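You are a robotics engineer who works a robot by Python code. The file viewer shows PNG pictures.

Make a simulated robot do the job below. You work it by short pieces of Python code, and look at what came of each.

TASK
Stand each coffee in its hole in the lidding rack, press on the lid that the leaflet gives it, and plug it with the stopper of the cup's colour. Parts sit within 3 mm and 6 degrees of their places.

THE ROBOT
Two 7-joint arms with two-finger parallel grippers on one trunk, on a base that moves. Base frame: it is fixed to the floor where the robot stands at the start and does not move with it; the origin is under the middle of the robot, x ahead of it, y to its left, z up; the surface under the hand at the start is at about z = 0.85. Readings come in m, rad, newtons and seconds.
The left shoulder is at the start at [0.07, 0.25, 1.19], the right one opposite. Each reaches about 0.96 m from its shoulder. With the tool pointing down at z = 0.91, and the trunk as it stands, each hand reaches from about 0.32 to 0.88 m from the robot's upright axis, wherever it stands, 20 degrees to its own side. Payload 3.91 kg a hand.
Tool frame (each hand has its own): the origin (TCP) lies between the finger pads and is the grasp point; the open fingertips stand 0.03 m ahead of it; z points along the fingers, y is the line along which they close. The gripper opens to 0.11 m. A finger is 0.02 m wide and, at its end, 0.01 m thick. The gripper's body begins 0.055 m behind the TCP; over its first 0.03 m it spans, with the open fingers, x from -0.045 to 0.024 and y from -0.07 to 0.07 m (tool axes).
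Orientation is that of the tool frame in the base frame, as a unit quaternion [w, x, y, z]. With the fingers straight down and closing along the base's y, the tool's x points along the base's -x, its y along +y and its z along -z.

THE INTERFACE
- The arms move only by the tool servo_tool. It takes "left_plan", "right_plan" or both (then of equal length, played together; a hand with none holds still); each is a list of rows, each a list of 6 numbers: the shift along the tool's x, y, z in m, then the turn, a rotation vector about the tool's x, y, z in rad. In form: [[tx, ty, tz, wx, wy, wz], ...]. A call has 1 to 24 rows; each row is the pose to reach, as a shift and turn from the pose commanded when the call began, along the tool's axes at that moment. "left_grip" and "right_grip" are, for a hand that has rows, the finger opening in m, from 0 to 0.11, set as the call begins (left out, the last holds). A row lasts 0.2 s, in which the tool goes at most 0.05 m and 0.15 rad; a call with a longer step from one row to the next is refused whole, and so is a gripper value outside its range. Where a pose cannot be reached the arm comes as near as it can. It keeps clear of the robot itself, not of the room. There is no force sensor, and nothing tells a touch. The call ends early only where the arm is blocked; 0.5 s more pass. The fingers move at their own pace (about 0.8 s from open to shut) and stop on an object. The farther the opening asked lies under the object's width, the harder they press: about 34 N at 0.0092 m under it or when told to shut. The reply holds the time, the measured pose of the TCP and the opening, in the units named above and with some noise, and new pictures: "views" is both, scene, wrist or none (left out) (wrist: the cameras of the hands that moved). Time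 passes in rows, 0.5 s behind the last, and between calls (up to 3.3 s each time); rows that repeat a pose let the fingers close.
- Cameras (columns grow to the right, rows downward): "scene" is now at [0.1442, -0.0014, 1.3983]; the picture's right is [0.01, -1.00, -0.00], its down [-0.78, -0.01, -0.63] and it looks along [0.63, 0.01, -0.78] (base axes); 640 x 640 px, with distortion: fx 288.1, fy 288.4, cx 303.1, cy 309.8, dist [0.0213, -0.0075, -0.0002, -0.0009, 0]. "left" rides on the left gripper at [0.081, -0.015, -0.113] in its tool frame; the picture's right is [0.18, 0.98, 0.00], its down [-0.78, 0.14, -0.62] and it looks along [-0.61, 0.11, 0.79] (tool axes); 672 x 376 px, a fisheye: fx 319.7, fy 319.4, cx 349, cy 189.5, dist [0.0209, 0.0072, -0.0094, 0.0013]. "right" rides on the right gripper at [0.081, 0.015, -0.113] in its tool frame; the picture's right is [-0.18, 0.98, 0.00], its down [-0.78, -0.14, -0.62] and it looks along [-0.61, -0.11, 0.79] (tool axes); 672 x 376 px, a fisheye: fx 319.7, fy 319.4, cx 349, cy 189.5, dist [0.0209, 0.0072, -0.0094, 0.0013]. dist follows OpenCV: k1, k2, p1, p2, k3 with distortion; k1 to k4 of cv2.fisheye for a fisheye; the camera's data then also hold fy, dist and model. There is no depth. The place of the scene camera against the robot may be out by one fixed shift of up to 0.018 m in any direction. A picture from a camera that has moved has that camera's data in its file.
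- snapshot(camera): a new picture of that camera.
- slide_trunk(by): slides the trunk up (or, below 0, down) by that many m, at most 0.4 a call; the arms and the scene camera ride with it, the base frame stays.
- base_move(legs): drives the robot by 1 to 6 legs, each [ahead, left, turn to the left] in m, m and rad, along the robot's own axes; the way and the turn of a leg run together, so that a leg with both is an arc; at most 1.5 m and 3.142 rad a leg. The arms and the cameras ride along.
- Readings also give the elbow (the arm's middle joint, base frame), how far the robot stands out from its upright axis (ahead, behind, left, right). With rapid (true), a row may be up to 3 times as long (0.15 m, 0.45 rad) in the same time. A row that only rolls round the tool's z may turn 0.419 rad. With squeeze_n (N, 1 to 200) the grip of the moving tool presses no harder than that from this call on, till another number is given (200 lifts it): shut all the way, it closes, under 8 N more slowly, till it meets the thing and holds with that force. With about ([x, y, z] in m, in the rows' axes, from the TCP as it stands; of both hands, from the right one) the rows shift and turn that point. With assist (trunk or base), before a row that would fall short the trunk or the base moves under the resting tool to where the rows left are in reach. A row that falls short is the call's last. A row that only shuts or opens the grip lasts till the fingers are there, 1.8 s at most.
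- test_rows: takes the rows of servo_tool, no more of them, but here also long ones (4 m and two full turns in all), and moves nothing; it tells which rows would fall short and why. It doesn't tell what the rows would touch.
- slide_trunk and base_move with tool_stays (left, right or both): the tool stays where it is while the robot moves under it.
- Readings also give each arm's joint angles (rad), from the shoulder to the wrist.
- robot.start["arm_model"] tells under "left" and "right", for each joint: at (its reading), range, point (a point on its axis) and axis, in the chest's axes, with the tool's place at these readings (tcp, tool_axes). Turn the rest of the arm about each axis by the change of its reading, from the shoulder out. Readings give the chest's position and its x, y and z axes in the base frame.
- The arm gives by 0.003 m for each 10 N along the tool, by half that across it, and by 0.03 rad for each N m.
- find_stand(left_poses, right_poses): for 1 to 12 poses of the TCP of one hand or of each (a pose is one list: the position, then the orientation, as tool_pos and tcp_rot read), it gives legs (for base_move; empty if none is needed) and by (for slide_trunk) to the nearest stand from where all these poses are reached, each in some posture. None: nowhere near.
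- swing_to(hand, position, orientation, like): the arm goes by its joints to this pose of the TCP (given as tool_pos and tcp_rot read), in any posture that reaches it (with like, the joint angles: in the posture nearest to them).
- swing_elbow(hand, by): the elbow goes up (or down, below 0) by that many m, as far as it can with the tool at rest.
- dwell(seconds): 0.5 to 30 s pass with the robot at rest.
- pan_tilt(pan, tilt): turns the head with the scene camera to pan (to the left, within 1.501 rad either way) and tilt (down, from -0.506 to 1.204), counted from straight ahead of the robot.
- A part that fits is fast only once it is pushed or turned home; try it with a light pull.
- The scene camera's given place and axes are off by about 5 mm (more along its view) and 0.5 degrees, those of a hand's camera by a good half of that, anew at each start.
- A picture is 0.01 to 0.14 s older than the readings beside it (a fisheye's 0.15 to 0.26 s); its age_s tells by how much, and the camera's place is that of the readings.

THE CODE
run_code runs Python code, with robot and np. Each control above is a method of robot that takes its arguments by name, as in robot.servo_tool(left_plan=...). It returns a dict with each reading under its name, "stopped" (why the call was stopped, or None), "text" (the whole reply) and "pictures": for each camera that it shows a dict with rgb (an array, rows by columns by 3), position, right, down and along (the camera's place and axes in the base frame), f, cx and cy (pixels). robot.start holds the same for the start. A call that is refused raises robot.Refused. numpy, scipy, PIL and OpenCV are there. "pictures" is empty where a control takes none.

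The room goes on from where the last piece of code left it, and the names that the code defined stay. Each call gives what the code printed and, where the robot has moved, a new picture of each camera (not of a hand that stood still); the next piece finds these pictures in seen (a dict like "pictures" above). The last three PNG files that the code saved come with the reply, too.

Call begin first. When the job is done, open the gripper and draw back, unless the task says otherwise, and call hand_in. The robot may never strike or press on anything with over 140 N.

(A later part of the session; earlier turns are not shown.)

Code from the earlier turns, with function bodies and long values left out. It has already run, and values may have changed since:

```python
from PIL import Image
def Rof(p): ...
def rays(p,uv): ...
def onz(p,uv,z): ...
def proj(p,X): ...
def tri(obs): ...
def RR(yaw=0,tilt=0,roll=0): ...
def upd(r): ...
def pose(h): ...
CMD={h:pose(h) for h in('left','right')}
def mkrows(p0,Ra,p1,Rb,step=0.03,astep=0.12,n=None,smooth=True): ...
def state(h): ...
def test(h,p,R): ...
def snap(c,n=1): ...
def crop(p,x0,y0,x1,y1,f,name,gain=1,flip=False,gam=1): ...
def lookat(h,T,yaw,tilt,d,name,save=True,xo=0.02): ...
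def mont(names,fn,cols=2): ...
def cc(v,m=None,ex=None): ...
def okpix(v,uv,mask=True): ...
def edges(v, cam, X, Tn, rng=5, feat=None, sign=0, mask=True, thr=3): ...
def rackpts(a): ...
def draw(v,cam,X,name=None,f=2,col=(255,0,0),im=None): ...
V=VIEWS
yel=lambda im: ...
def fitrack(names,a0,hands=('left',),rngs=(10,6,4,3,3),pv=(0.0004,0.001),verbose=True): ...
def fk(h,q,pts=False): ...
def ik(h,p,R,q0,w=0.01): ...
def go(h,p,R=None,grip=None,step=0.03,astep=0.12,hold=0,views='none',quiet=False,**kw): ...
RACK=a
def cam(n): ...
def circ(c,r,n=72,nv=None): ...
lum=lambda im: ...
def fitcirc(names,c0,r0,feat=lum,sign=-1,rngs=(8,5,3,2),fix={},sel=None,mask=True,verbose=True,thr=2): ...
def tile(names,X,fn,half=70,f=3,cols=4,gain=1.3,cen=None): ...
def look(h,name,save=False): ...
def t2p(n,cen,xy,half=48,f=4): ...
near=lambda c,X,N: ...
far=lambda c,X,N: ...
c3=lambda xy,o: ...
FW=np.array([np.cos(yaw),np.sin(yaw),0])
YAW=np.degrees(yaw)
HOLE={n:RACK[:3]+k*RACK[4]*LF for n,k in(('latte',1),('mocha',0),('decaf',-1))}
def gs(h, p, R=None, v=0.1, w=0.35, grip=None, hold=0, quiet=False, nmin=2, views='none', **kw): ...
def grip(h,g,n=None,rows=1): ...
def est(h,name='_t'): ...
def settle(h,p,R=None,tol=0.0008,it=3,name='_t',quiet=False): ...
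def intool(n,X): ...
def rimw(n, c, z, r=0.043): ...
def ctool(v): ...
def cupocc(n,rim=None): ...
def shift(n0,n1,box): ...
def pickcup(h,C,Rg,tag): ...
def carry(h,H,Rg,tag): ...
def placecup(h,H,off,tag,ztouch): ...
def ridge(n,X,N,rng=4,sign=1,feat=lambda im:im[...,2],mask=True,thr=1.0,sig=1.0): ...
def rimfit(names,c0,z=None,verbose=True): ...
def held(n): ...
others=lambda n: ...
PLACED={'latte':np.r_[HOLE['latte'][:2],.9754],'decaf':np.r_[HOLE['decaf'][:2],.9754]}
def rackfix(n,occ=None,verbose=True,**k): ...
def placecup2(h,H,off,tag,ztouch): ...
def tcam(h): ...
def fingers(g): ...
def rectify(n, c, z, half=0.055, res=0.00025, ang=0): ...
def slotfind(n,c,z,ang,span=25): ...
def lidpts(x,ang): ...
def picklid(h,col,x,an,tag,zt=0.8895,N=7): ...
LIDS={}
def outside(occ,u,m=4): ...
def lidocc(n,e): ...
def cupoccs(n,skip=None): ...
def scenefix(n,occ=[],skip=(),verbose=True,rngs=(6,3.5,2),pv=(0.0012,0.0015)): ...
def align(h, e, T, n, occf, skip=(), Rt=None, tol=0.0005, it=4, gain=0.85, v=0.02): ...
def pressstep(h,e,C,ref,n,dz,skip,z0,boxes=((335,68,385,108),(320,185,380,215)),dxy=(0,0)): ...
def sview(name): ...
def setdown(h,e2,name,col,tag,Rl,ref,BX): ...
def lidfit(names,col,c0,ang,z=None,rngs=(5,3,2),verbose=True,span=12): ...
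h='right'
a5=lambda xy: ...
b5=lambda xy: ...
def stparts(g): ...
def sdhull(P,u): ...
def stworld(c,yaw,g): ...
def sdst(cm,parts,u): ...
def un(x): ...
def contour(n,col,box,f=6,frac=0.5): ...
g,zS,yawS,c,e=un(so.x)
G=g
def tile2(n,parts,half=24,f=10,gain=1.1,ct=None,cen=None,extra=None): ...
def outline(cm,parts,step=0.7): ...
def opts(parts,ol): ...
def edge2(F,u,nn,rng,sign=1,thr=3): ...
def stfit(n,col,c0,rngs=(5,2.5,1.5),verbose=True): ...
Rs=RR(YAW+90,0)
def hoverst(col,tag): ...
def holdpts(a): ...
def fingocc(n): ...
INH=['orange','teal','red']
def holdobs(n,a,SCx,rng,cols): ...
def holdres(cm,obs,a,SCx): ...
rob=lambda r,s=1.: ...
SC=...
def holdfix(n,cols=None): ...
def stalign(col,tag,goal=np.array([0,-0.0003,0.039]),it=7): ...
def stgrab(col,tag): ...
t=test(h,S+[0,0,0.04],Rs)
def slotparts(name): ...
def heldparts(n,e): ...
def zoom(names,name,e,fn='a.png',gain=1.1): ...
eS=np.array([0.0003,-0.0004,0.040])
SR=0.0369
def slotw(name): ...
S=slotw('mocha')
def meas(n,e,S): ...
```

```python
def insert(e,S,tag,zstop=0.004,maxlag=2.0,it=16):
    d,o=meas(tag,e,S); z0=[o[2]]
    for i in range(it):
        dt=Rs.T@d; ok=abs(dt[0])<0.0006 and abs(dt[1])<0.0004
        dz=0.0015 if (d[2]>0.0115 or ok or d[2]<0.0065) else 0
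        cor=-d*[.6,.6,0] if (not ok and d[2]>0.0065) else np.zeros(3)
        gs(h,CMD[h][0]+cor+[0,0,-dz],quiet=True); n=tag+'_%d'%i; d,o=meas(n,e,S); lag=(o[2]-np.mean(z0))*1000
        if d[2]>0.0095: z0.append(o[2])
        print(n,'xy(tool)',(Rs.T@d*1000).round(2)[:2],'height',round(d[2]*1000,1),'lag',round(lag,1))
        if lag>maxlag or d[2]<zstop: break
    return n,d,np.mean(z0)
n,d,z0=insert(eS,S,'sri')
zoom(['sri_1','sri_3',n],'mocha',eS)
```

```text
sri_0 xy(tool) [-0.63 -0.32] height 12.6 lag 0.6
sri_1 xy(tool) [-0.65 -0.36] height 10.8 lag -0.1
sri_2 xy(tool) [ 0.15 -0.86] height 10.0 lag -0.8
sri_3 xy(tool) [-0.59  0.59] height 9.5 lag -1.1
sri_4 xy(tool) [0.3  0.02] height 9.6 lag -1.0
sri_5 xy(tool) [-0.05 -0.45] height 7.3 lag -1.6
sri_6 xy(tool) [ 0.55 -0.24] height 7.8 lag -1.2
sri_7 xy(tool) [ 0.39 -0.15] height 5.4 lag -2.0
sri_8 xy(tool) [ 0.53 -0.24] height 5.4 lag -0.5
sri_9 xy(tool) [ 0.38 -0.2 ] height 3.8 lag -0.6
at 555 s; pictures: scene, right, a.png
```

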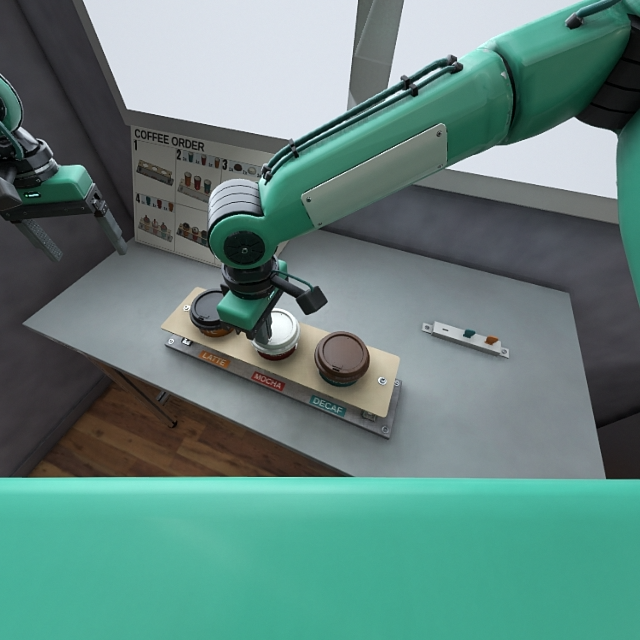

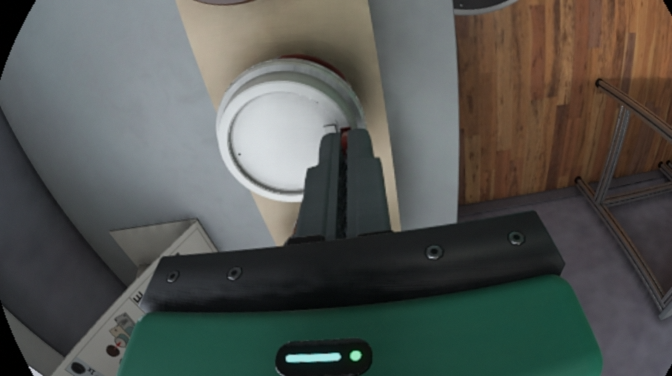

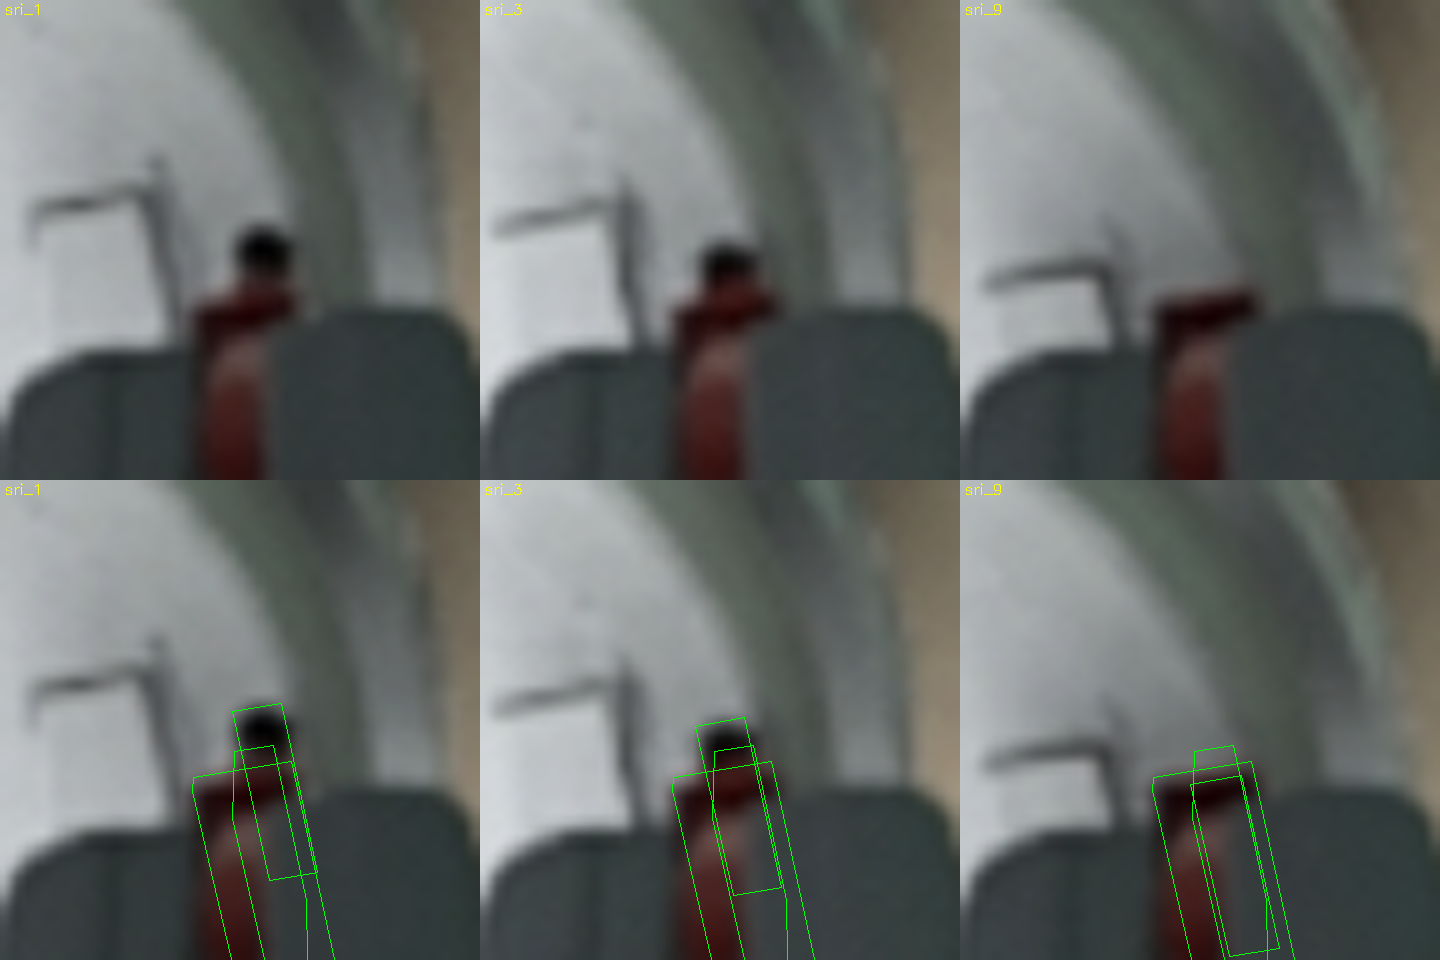

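```python
def push(e,S,tag,z0,maxlag=3.0,it=8,dz=0.0015):
    for i in range(it):
        gs(h,CMD[h][0]+[0,0,-dz],quiet=True); n=tag+'_%d'%i; d,o=meas(n,e,S); lag=(o[2]-z0)*1000
        print(n,'xy(tool)',(Rs.T@d*1000).round(2)[:2],'height',round(d[2]*1000,1),'lag',round(lag,1),'slip',shift(tag[:2]+'8',n,(337,130,352,150)).round(1))
        if lag>maxlag: break
    return n,d,lag
z0=z0-0.001
n,d,lag=push(eS,S,'srp',z0)
zoom(['sri_9','srp_1',n],'mocha',eS)
```

```text
srp_0 xy(tool) [ 0.24 -0.12] height 1.6 lag -0.3 slip [-0.2  0.4]
srp_1 xy(tool) [0.28 0.34] height 1.0 lag 0.6 slip [-0.1  0.4]
srp_2 xy(tool) [0.33 0.43] height 1.1 lag 2.2 slip [-0.1  0.3]
srp_3 xy(tool) [0.32 0.47] height 1.1 lag 3.7 slip [-0.1  0.3]
at 560 s; pictures: scene, right, a.png
```

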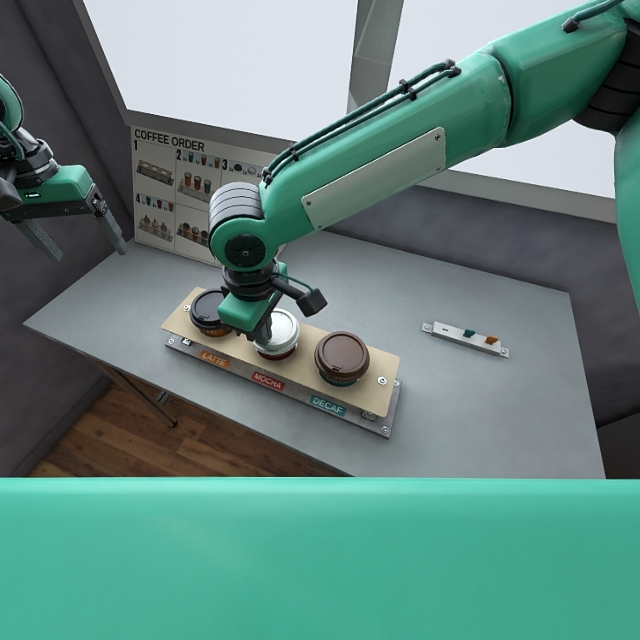

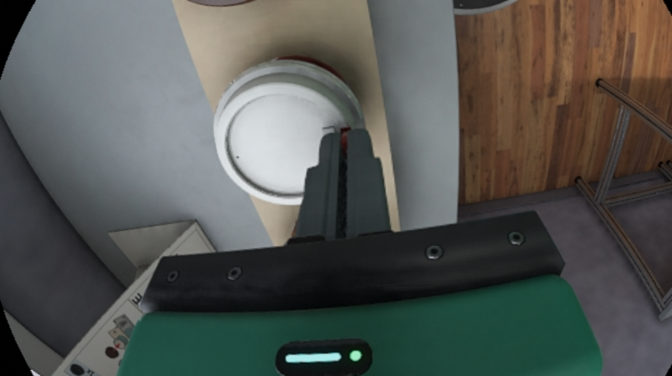

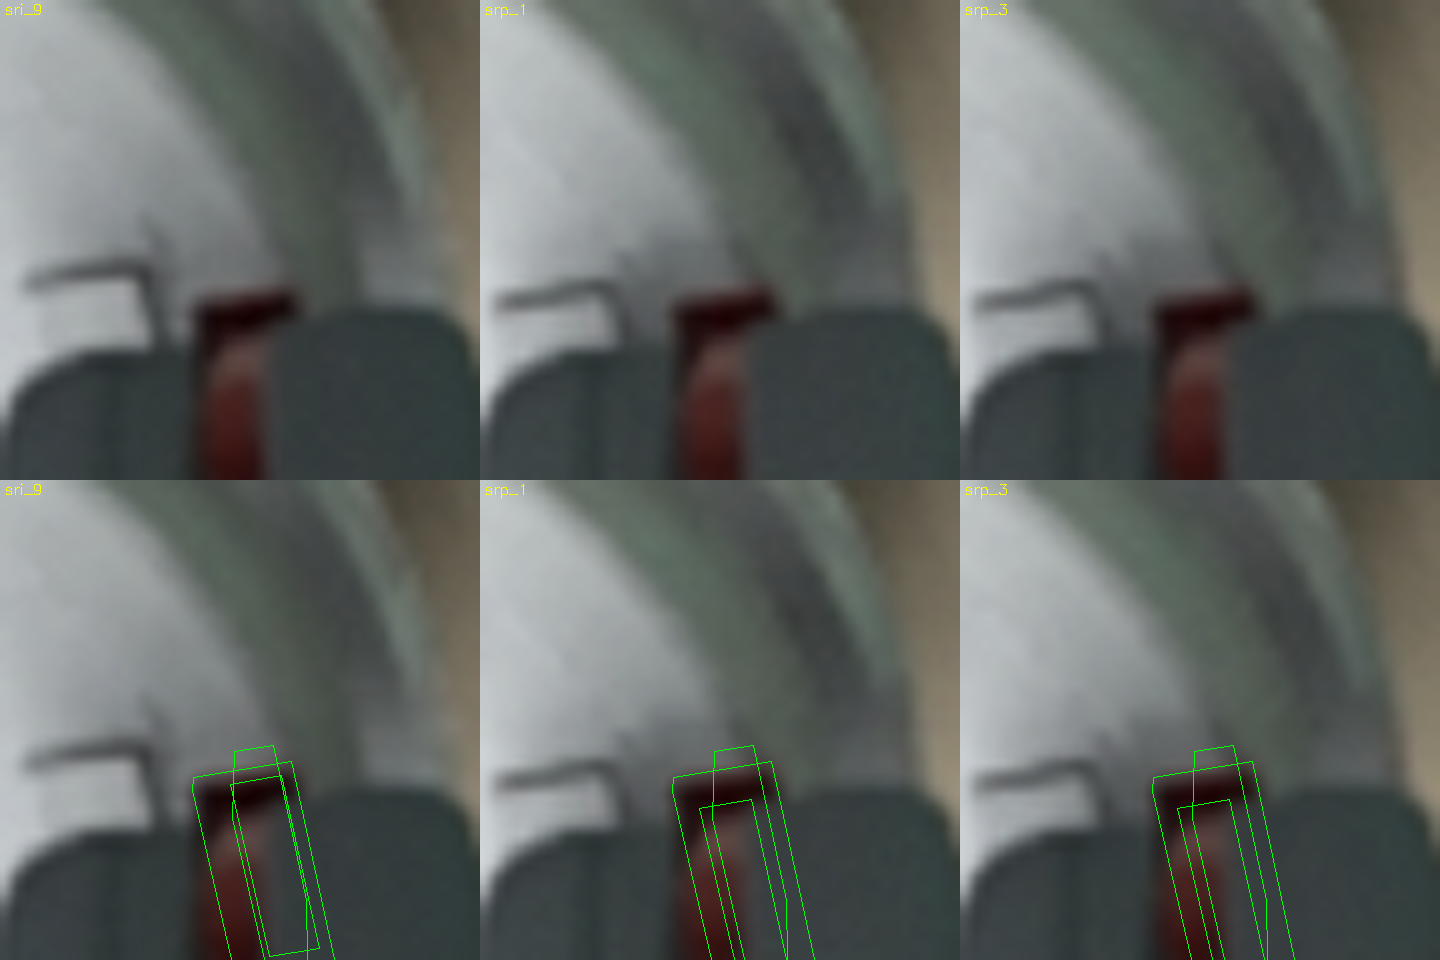

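```python
n,d,lag=push(eS,S,'srq',z0,maxlag=5.5,it=2,dz=0.001)
def relm(n):
    # rack-only pose of the hand, and lid-only pose of the hand
    look(h,n); scenefix(n,fingocc(n),(),False); p,R=ctool(V[n]); return p,R
def lidbox(n): return [shift('srp_3',n,b).round(2) for b in((225,150,250,170),(318,118,336,134),(260,55,320,85))]
for dz in(lag/1000,0.001,0.001,0.001):
    gs(h,CMD[h][0]+[0,0,dz],quiet=True); d,o=meas('srl',eS,S); print('height',round(d[2]*1000,1),'lag',round((o[2]-z0)*1000,1),'read z',V['srl']['tp'][2],'lid in picture',lidbox('srl'))
zoom(['srp_3','srl'],'mocha',eS)
```

```text
srq_0 xy(tool) [0.29 0.55] height 1.2 lag 4.8 slip [-0.1  0.3]
srq_1 xy(tool) [0.26 1.33] height 1.3 lag 5.9 slip [-0.1  0.2]
height 1.8 lag 0.5 read z 1.0298 lid in picture [array([ 0.13, -0.77], dtype=float32), array([ 0.69, -0.18], dtype=float32), array([-0.18, -0.47], dtype=float32)]
height 3.1 lag 0.8 read z 1.0321 lid in picture [array([ 1.04, -1.84], dtype=float32), array([ 0.96, -0.27], dtype=float32), array([ 0.4 , -0.92], dtype=float32)]
height 4.3 lag 1.1 read z 1.0341 lid in picture [array([ 1.21, -1.99], dtype=float32), array([ 1.01, -0.27], dtype=float32), array([ 0.24, -0.95], dtype=float32)]
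height 3.9 lag -0.3 read z 1.0343 lid in picture [array([ 1.23, -1.99], dtype=float32), array([ 0.98, -0.25], dtype=float32), array([ 0.51, -1.01], dtype=float32)]
at 566 s; pictures: scene, right, a.png
```

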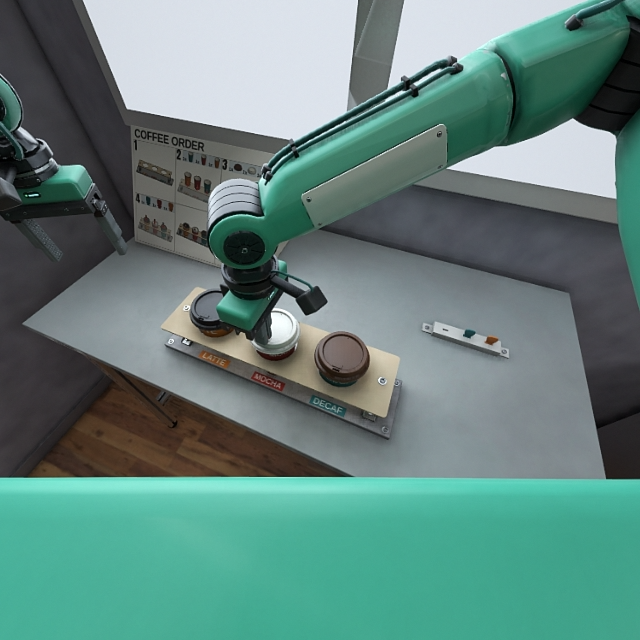

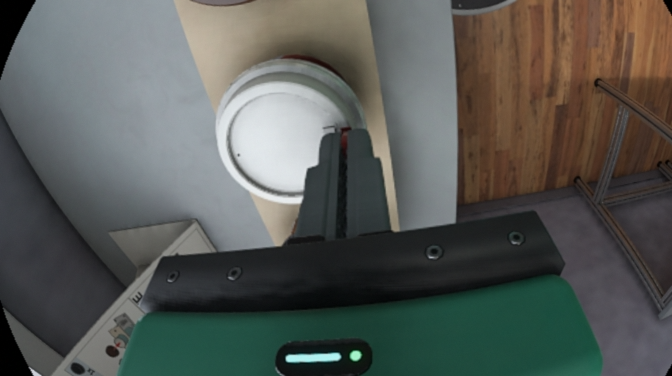

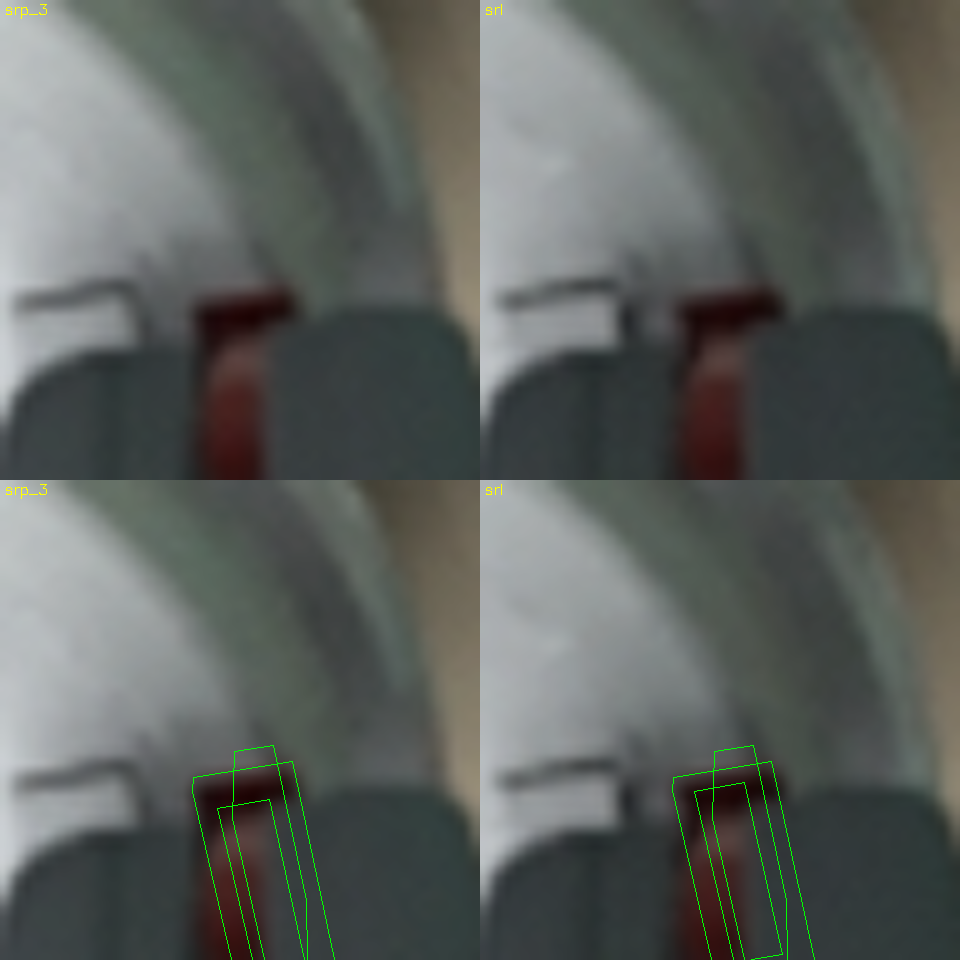

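```python
gs(h,CMD[h][0]+[0,0,-0.0045],v=0.006,quiet=True); d,o=meas('srl',eS,S); print((Rs.T@d*1000).round(2),'lag',round((o[2]-z0)*1000,1),'lid in picture',lidbox('srl'))
grip(h,0.02,25,rows=3)
gs(h,CMD[h][0]+[0,0,0.05],v=0.04)
look(h,'srt'); scenefix('srt',fingocc('srt'),('mocha',))
gs(h,np.r_[(HOLE['mocha']-FW*0.02)[:2],1.09],RR(YAW,0),v=0.08,w=0.45,grip=0.10)
look(h,'sru'); scenefix('sru',[],('mocha',))
x,an=lidfit(['sru'],'white',LIDS['mocha'][1],YAW+180,0.989); print((x[:2]-HOLE['mocha'][:2])*1000,an-YAW-180)
Image.fromarray(np.hstack([crop(V['srt'],230,30,390,190,4,None,1.1),crop(V['sru'],270,40,430,200,4,None,1.1)])).save('a.png')
```

```text
[ 0.08  0.99 -1.61] lag 1.8 lid in picture [array([-0.  , -0.72], dtype=float32), array([ 0.64, -0.12], dtype=float32), array([-0.16, -0.55], dtype=float32)]
right t 568.8 pos [0.3931 0.08   1.0298] z [-0.0017 -0.0011 -1.    ] yaw 66.9 gap 0.0198 q [2.025, 0.077, -1.887, 1.974, 1.908, -1.159, 0.586] elb [0.4318, -0.2623, 1.3641] stop None
right t 570.8 pos [0.392  0.0801 1.0795] z [-0.0033 -0.0022 -1.    ] yaw 66.84 gap 0.0198 q [2.084, 0.106, -1.813, 1.957, 1.998, -1.234, 0.546] elb [0.4196, -0.2705, 1.3848] stop None
fix srt {'rack': 25, 'latte': 9, 'decaf': 0} 0.07 [ 0.6  0.4 -0.1] [ 0.   -0.    0.01]
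right t 575.2 pos [0.4079 0.0727 1.0905] z [ 0.0016 -0.0024 -1.    ] yaw -23.07 gap 0.0996 q [2.332, 0.047, -2.032, 1.936, 2.25, -1.025, 1.911] elb [0.3658, -0.251, 1.4625] stop None
fix sru {'rack': 87, 'latte': 50, 'decaf': 43} 0.15 [-1.3 -0.3 -0.6] [ 0.22 -0.02  0.17]
lid [0.4261 0.066  0.989  0.04  ] n 59 med 0.07 slot [[153.3297, 0.0368, 65.5043]]
[0.0757 1.2384] -3.6000000000000227
at 576 s; pictures: scene, right, a.png
```

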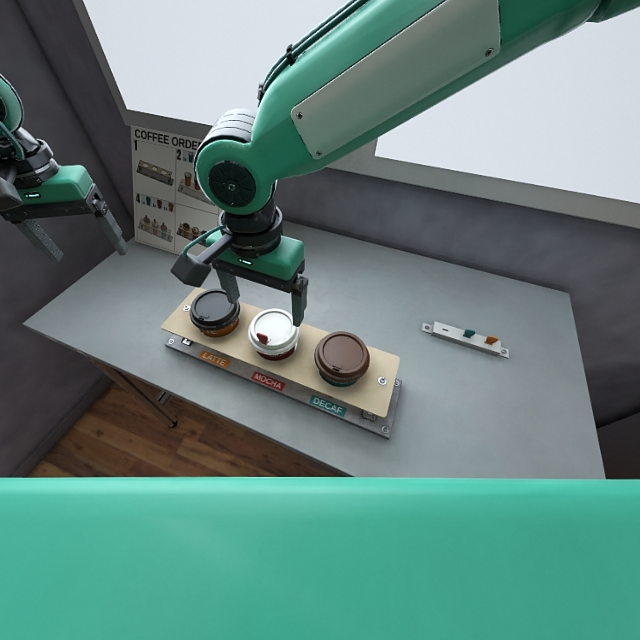

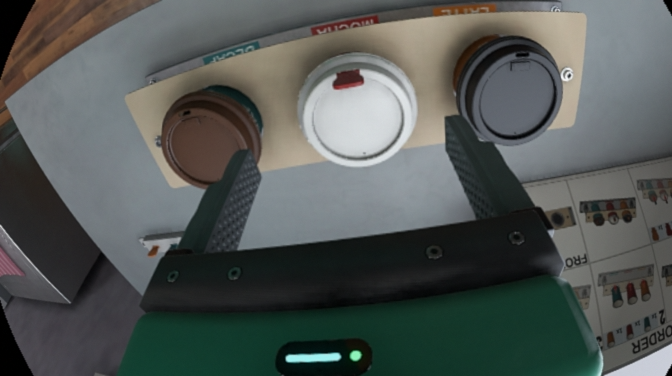

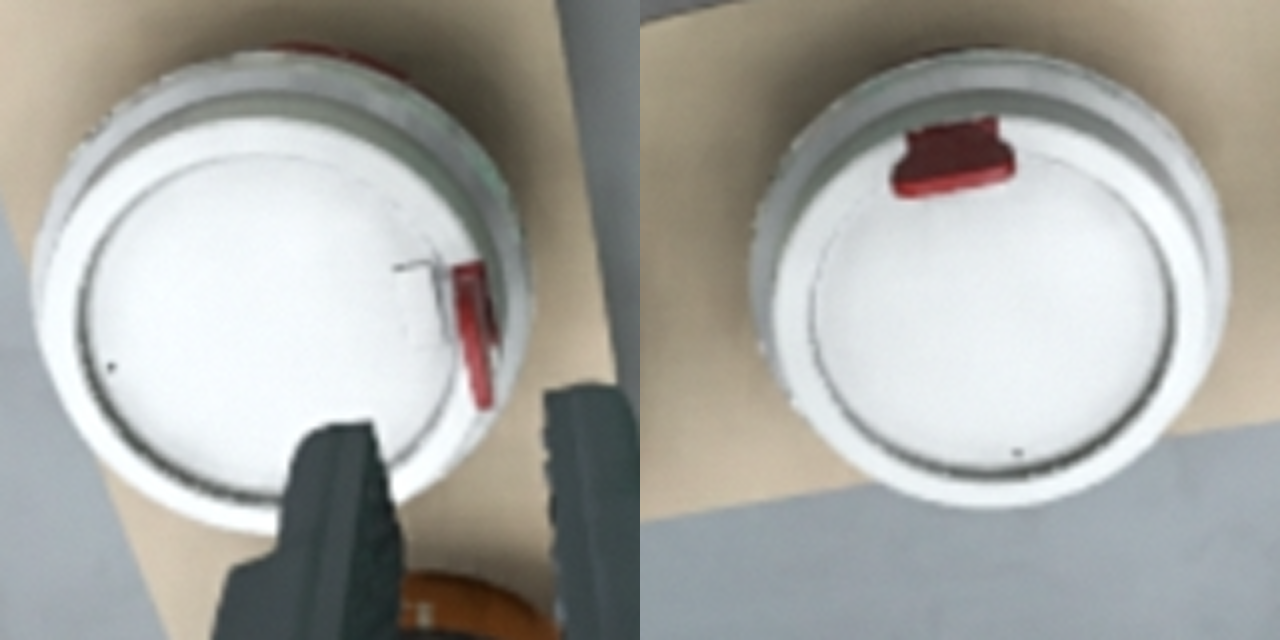

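```python
LIDS['mocha']=('white',x,YAW+180); PLACED['mocha']=np.r_[x[:2],.9754]
gs(h,[0.45,-0.2,1.10],RR(20,0),v=0.14,w=0.45,quiet=True,grip=0.024)
gs(h,np.r_[SC['orange'][:2],0.97],Rs,v=0.12,w=0.45)
c=hoverst('orange','so')
e=stalign('orange','so',goal=np.array([0,-0.0005,0.039]))
Image.fromarray(np.hstack([tile2(n,stworld(SC['orange'],yawS,G),half=45,f=8) for n in('so1',)])).save('a.png')
```

```text
right t 581.7 pos [ 0.471  -0.3914  0.9694] z [ 0.0022  0.0039 -1.    ] yaw 66.74 gap 0.0239 q [2.004, 1.286, -2.157, 2.087, 1.592, -1.36, -0.403] elb [0.1943, -0.6278, 1.2367] stop None
st [ 0.4721 -0.3936] 141 141 0.28 in tool [-0.02 -2.29 65.85]
rot err [-0.2698  0.0859  0.1119]
st [ 0.4707 -0.3947] 165 165 0.33 in tool [ 0.96  0.41 38.44]
in tool [ 1.51  0.56 37.5 ] (array([ 0.4515,  1.5014, -0.9431]), np.float64(0.26356083584328216))
in tool [ 0.25  0.19 39.06] (array([ 0.0628,  1.7312, -0.9695]), np.float64(0.25040133237616935))
in tool [ 1.   -0.35 38.29] (array([-0.9791,  1.285 , -1.7191]), np.float64(0.26829419869837934))
in tool [-1.1   0.45 38.76] (array([ 0.6772,  0.7338, -0.7073]), np.float64(0.2741745845404946))
in tool [ 1.36 -1.84 38.67] (array([ 0.3224,  1.9757, -0.0499]), np.float64(0.26847609122668303))
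in tool [-0.6  -0.87 37.78] (array([-0.7663,  0.7278, -1.3647]), np.float64(0.27518184183937666))
in tool [-0.51 -0.03 39.27] (array([-0.5963,  1.4914, -0.2414]), np.float64(0.2622912497006755))
at 593 s; pictures: scene, right, a.png
```

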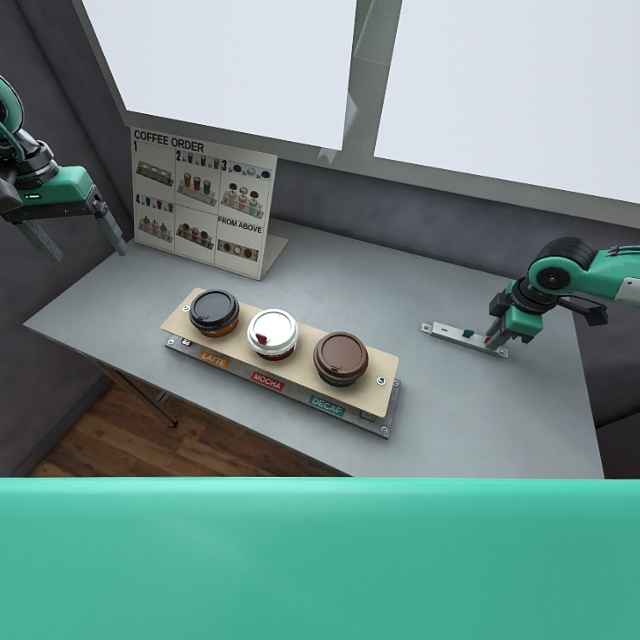

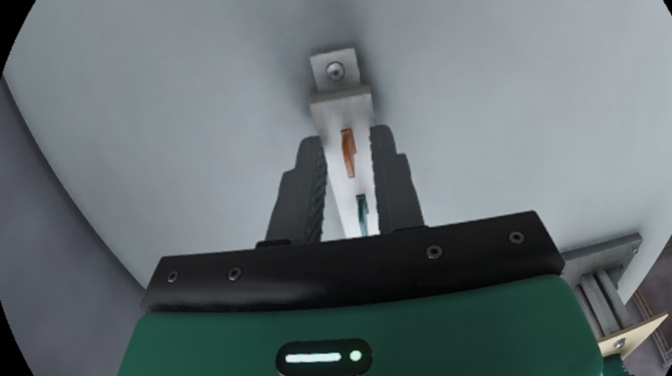

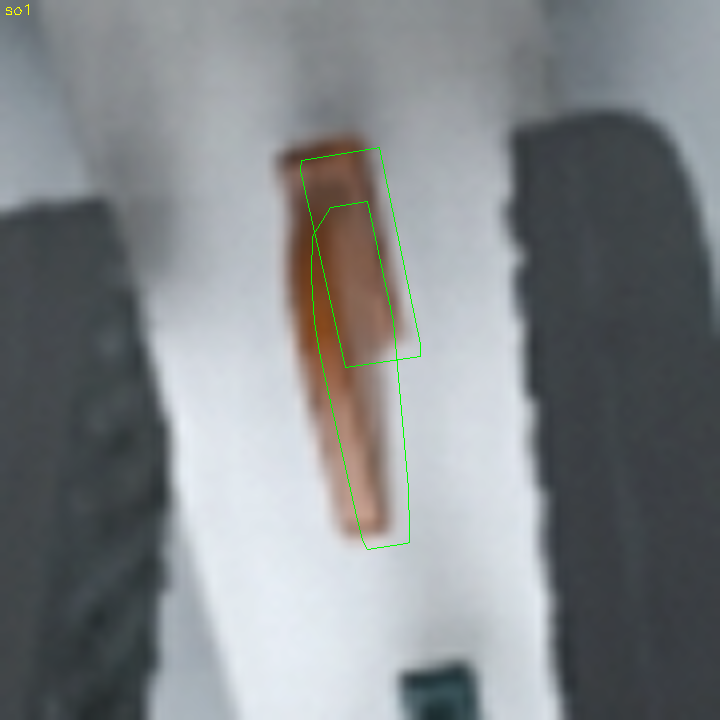

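```python
def stalign(col,tag,goal=np.array([0,-0.0005,0.039]),it=12):
    n=tag+'1'
    for i in range(it):
        r_=holdfix(n); e=intool(n,SC[col]); print('in tool',(e*1000).round(2))
        d=e-goal
        if abs(d[0])<0.0010 and abs(d[1])<0.00035 and abs(d[2])<0.0015: return e
        d=d*[0.5 if abs(d[0])>.0007 else 0,0.55,0.6 if abs(d[2])>0.001 else 0]
        gs(h,CMD[h][0]+CMD[h][1]@d,v=0.02,quiet=True); look(h,n)
    return None
e=stalign('orange','so'); assert e is not None
e=stgrab('orange','so')
gs(h,CMD[h][0]+[0,0,0.012],v=0.012,quiet=True); look(h,'so4')
gs(h,CMD[h][0]+[0,0,0.025],v=0.04); look(h,'so5')
INH.remove('orange')
Image.fromarray(np.vstack([np.hstack([crop(V[n],320,100,370,175,7,None,1.4) for n in(t+'2',t+'3',t+'4',t+'5')]) for t in('sr','so')])).save('a.png')
```

```text
in tool [-0.48 -0.06 39.2 ]
in tool [-0.59 -0.07 39.76]
in tool [ 0.09 -0.52 40.14]
right t 596.0 pos [ 0.4708 -0.3939  0.906 ] z [ 0.0005 -0.0044 -1.    ] yaw 66.74 gap 0.0091 q [1.813, 1.264, -2.131, 2.053, 1.477, -1.248, -0.382] elb [0.2075, -0.6275, 1.2162] stop None
in tool [-0.32 -0.68 40.95]
right t 598.1 pos [ 0.4707 -0.3941  0.9058] z [-0.0039 -0.005  -1.    ] yaw 66.84 gap 0.0021 q [1.813, 1.262, -2.131, 2.051, 1.48, -1.25, -0.384] elb [0.2075, -0.6275, 1.2162] stop None
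gripped [-0.99 -0.82 42.15]
right t 601.8 pos [ 0.4708 -0.3936  0.9432] z [-0.0039 -0.005  -1.    ] yaw 66.84 gap 0.0021 q [1.864, 1.288, -2.08, 2.075, 1.529, -1.335, -0.394] elb [0.1946, -0.6317, 1.2228] stop None
at 602 s; pictures: scene, right, a.png
```

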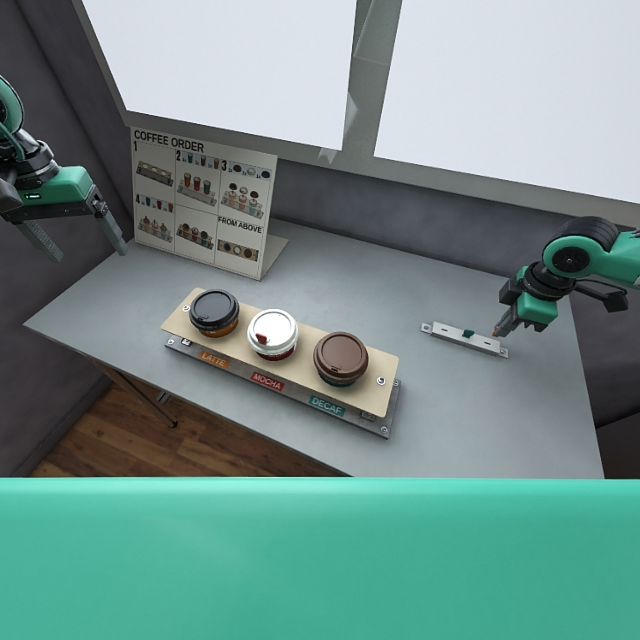

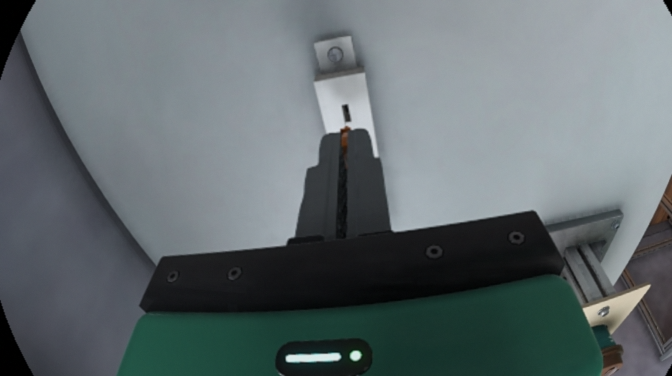

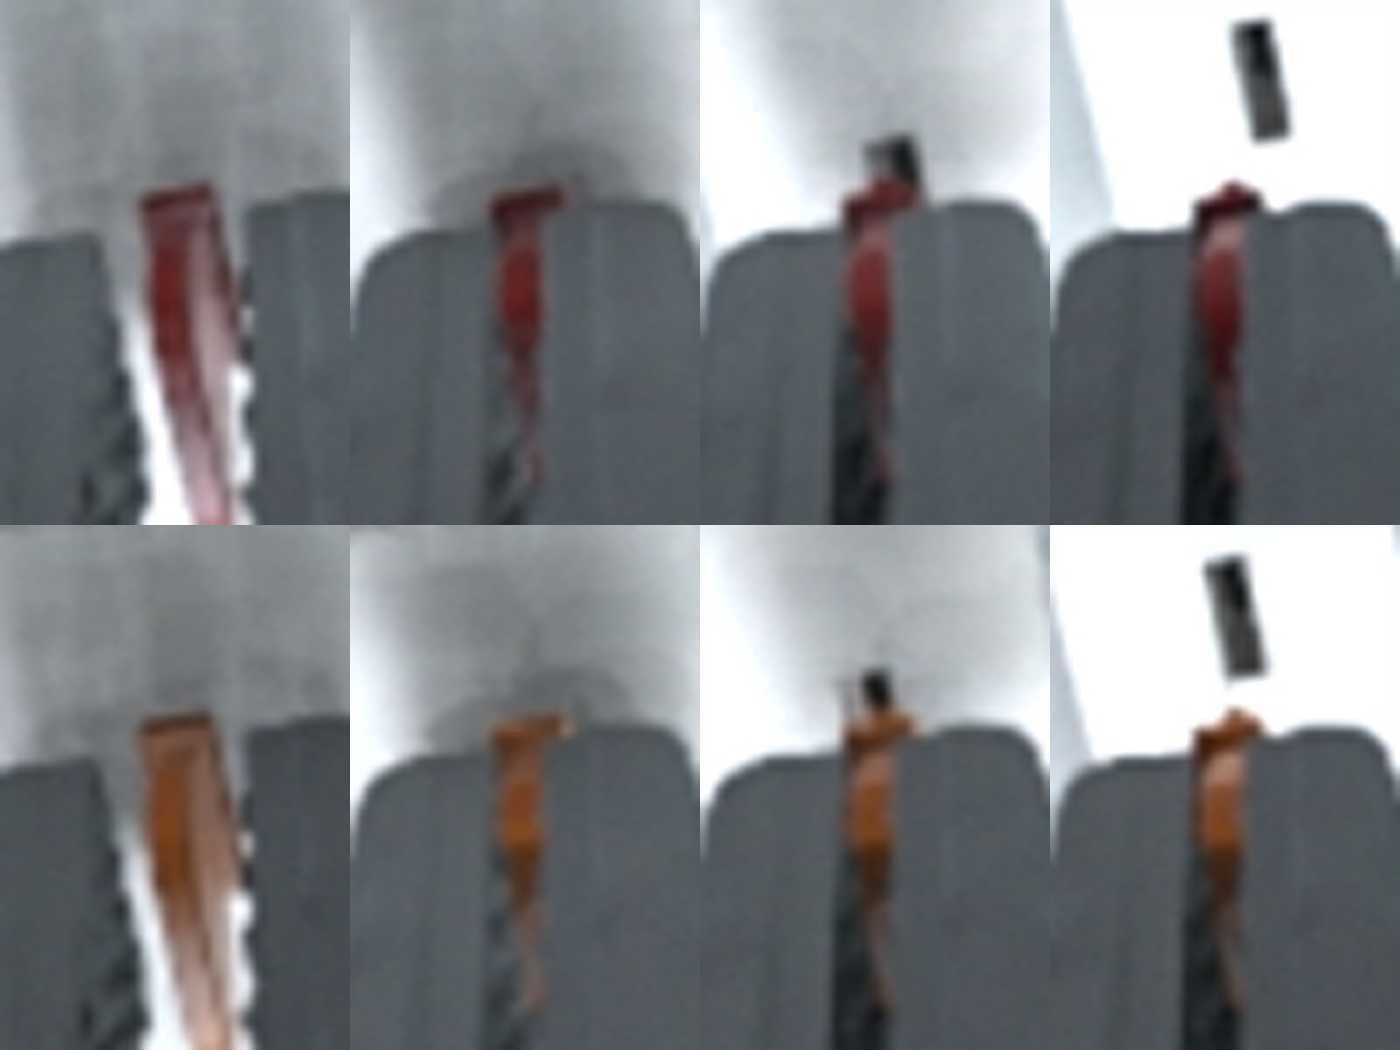

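```python
eS=np.array([0.0,-0.0004,0.0405]); S=slotw('latte')
gs(h,[CMD[h][0][0],CMD[h][0][1],1.10],v=0.10,quiet=True)
t=test(h,S+[0,0,0.11],Rs); assert 'every row' in t['text']
gs(h,S+[0,0,0.11],Rs,v=0.14)
gs(h,S+[0,0,0.078],Rs,v=0.05)
look(h,'so6'); scenefix('so6',fingocc('so6'))
draw(V['so6'],cam('so6'),np.vstack([rackpts(RACK)[0]]+[lidpts(*LIDS[k][1:]) for k in LIDS]),'b.png');
p,R=align(h,eS,S+[0,0,0.026],'so7',fingocc,(),Rs,it=1)
zoom(['so6','so7'],'latte',eS,gain=2.0)
```

```text
every row is in reach
right t 609.6 pos [0.4407 0.1982 1.0994] z [ 0.0028 -0.0006 -1.    ] yaw 66.9 gap 0.0021 q [2.004, -0.15, -1.733, 1.525, 2.009, -1.377, 0.433] elb [0.4275, -0.1678, 1.352] stop None
right t 610.8 pos [0.4416 0.1979 1.0665] z [ 0.0017  0.0011 -1.    ] yaw 66.74 gap 0.0021 q [1.962, -0.161, -1.777, 1.545, 1.969, -1.328, 0.45] elb [0.4364, -0.1647, 1.3402] stop None
fix so6 {'rack': 27, 'latte': 42, 'decaf': 0, 'mocha': 0} 0.26 [-1.5 -0.4  0.2] [ 0.05 -0.06 -0.01]
  err [-1.7   0.67 11.88] rot [ 0.11 -0.21 -0.02]
  err [ 0.93 -0.74  0.1 ] rot [ 0.09 -0.32 -0.04]
at 613 s; pictures: scene, right, b.png, a.png
```

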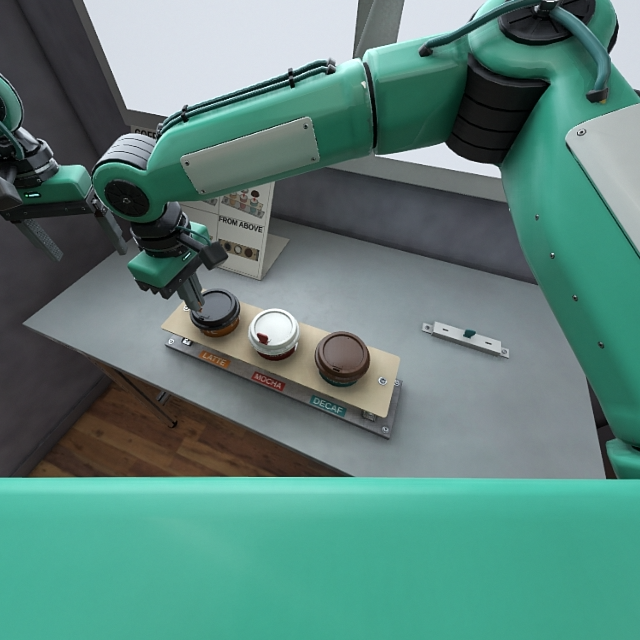

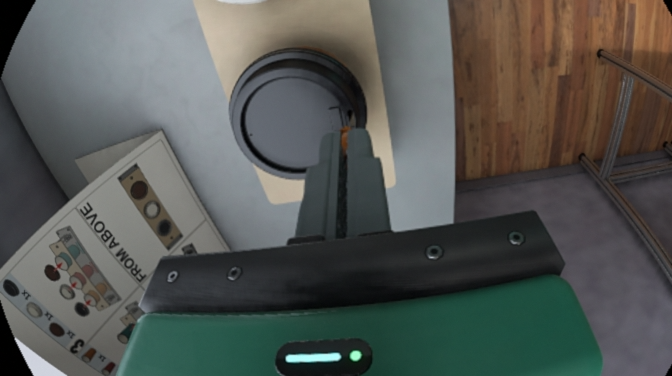

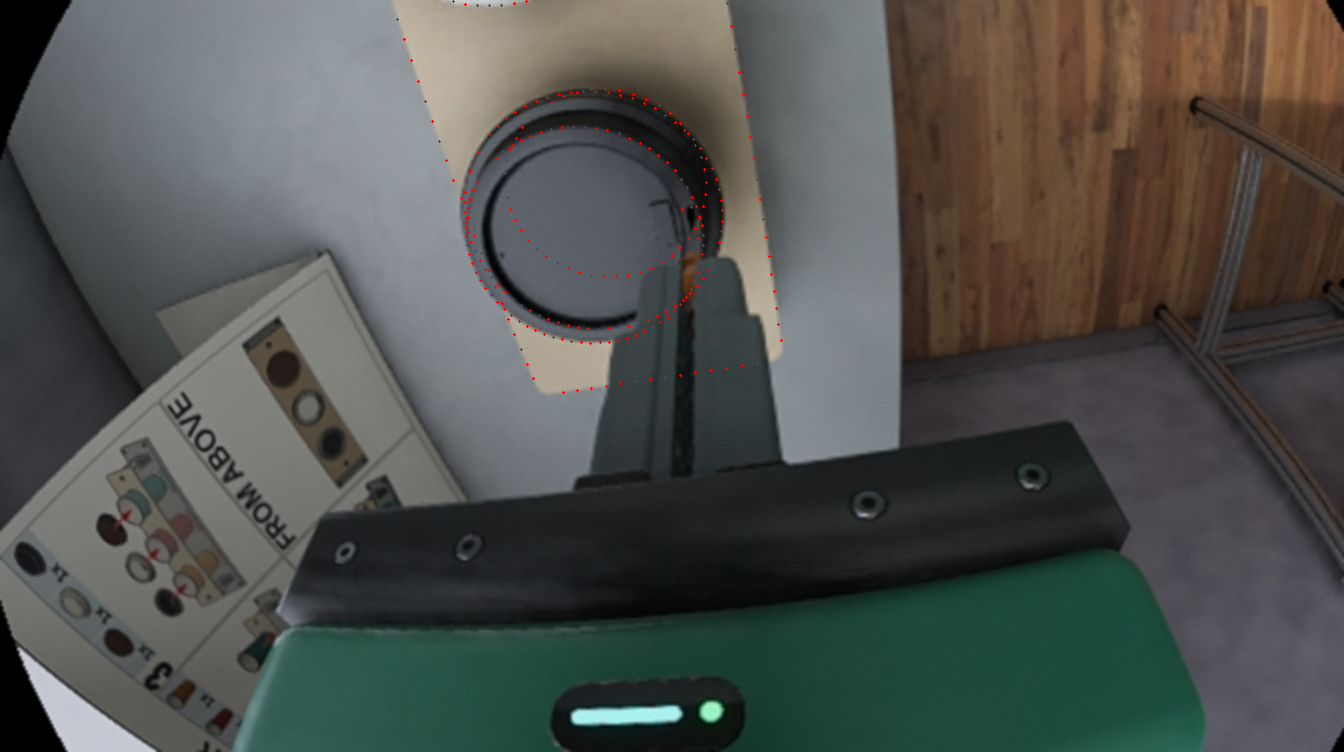

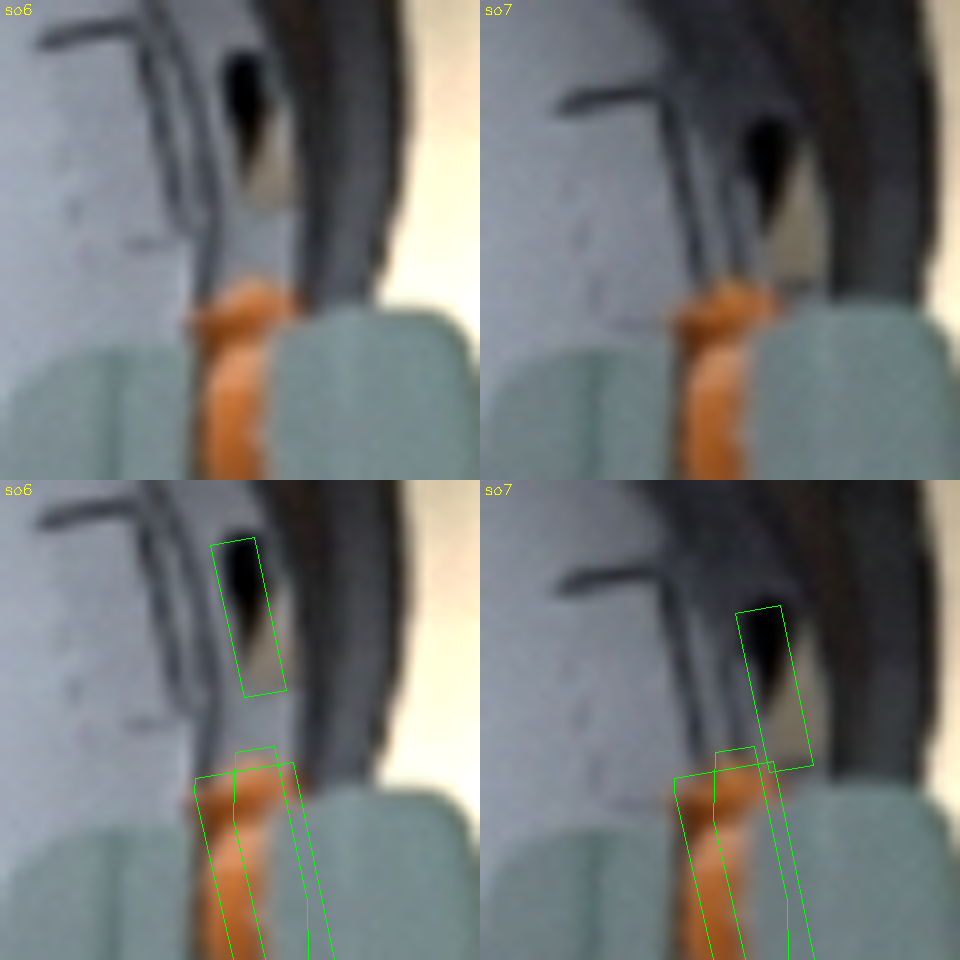

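```python
S=slotw('latte')+Rs@[0.0004,0.0004,0]
def insert(e,S,tag,zstop=0.004,maxlag=2.0,it=22):
    d,o=meas(tag,e,S); z0=[o[2]]
    for i in range(it):
        dt=Rs.T@d; ok=abs(dt[0])<0.00065 and abs(dt[1])<0.00045
        dz=0.0015 if (d[2]>0.0115 or ok or d[2]<0.0065) else 0
        cor=-d*[.5,.5,0] if (not ok and d[2]>0.0065) else np.zeros(3)
        gs(h,CMD[h][0]+cor+[0,0,-dz],quiet=True); n=tag+'_%d'%i; d,o=meas(n,e,S); lag=(o[2]-np.mean(z0))*1000
        if d[2]>0.0085: z0.append(o[2])
        print(n,'xy(tool)',(Rs.T@d*1000).round(2)[:2],'height',round(d[2]*1000,1),'lag',round(lag,1))
        if lag>maxlag or d[2]<zstop: break
    return n,d,np.mean(z0)
p,R=align(h,eS,S+[0,0,0.0145],'so8',fingocc,(),Rs,tol=0.0007,it=2,gain=0.6)
n,d,z0=insert(eS,S,'soi')
zoom(['so8','soi_2',n],'latte',eS,gain=2)
```

```text
err [ 1.41 -0.54 11.65] rot [ 0.09 -0.32 -0.03]
  err [-0.9  -0.02 -0.46] rot [ 0.01 -0.22  0.04]
  err [-0.14  0.1   0.02] rot [ 0.06 -0.28  0.01]
soi_0 xy(tool) [-0.57 -0.83] height 13.6 lag 0.6
soi_1 xy(tool) [0.83 0.  ] height 12.3 lag 0.4
soi_2 xy(tool) [0.59 0.05] height 10.8 lag 0.4
soi_3 xy(tool) [0.73 0.7 ] height 10.0 lag 0.9
soi_4 xy(tool) [-0.43 -1.34] height 9.1 lag -0.2
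soi_5 xy(tool) [ 0.09 -0.05] height 9.0 lag -0.2
soi_6 xy(tool) [-0.08 -0.22] height 7.6 lag -0.1
soi_7 xy(tool) [-0.25 -0.13] height 6.1 lag -0.1
soi_8 xy(tool) [ 0.7  -0.17] height 4.3 lag -0.4
soi_9 xy(tool) [-0.19 -0.18] height 3.6 lag 0.4
at 629 s; pictures: scene, right, a.png
```

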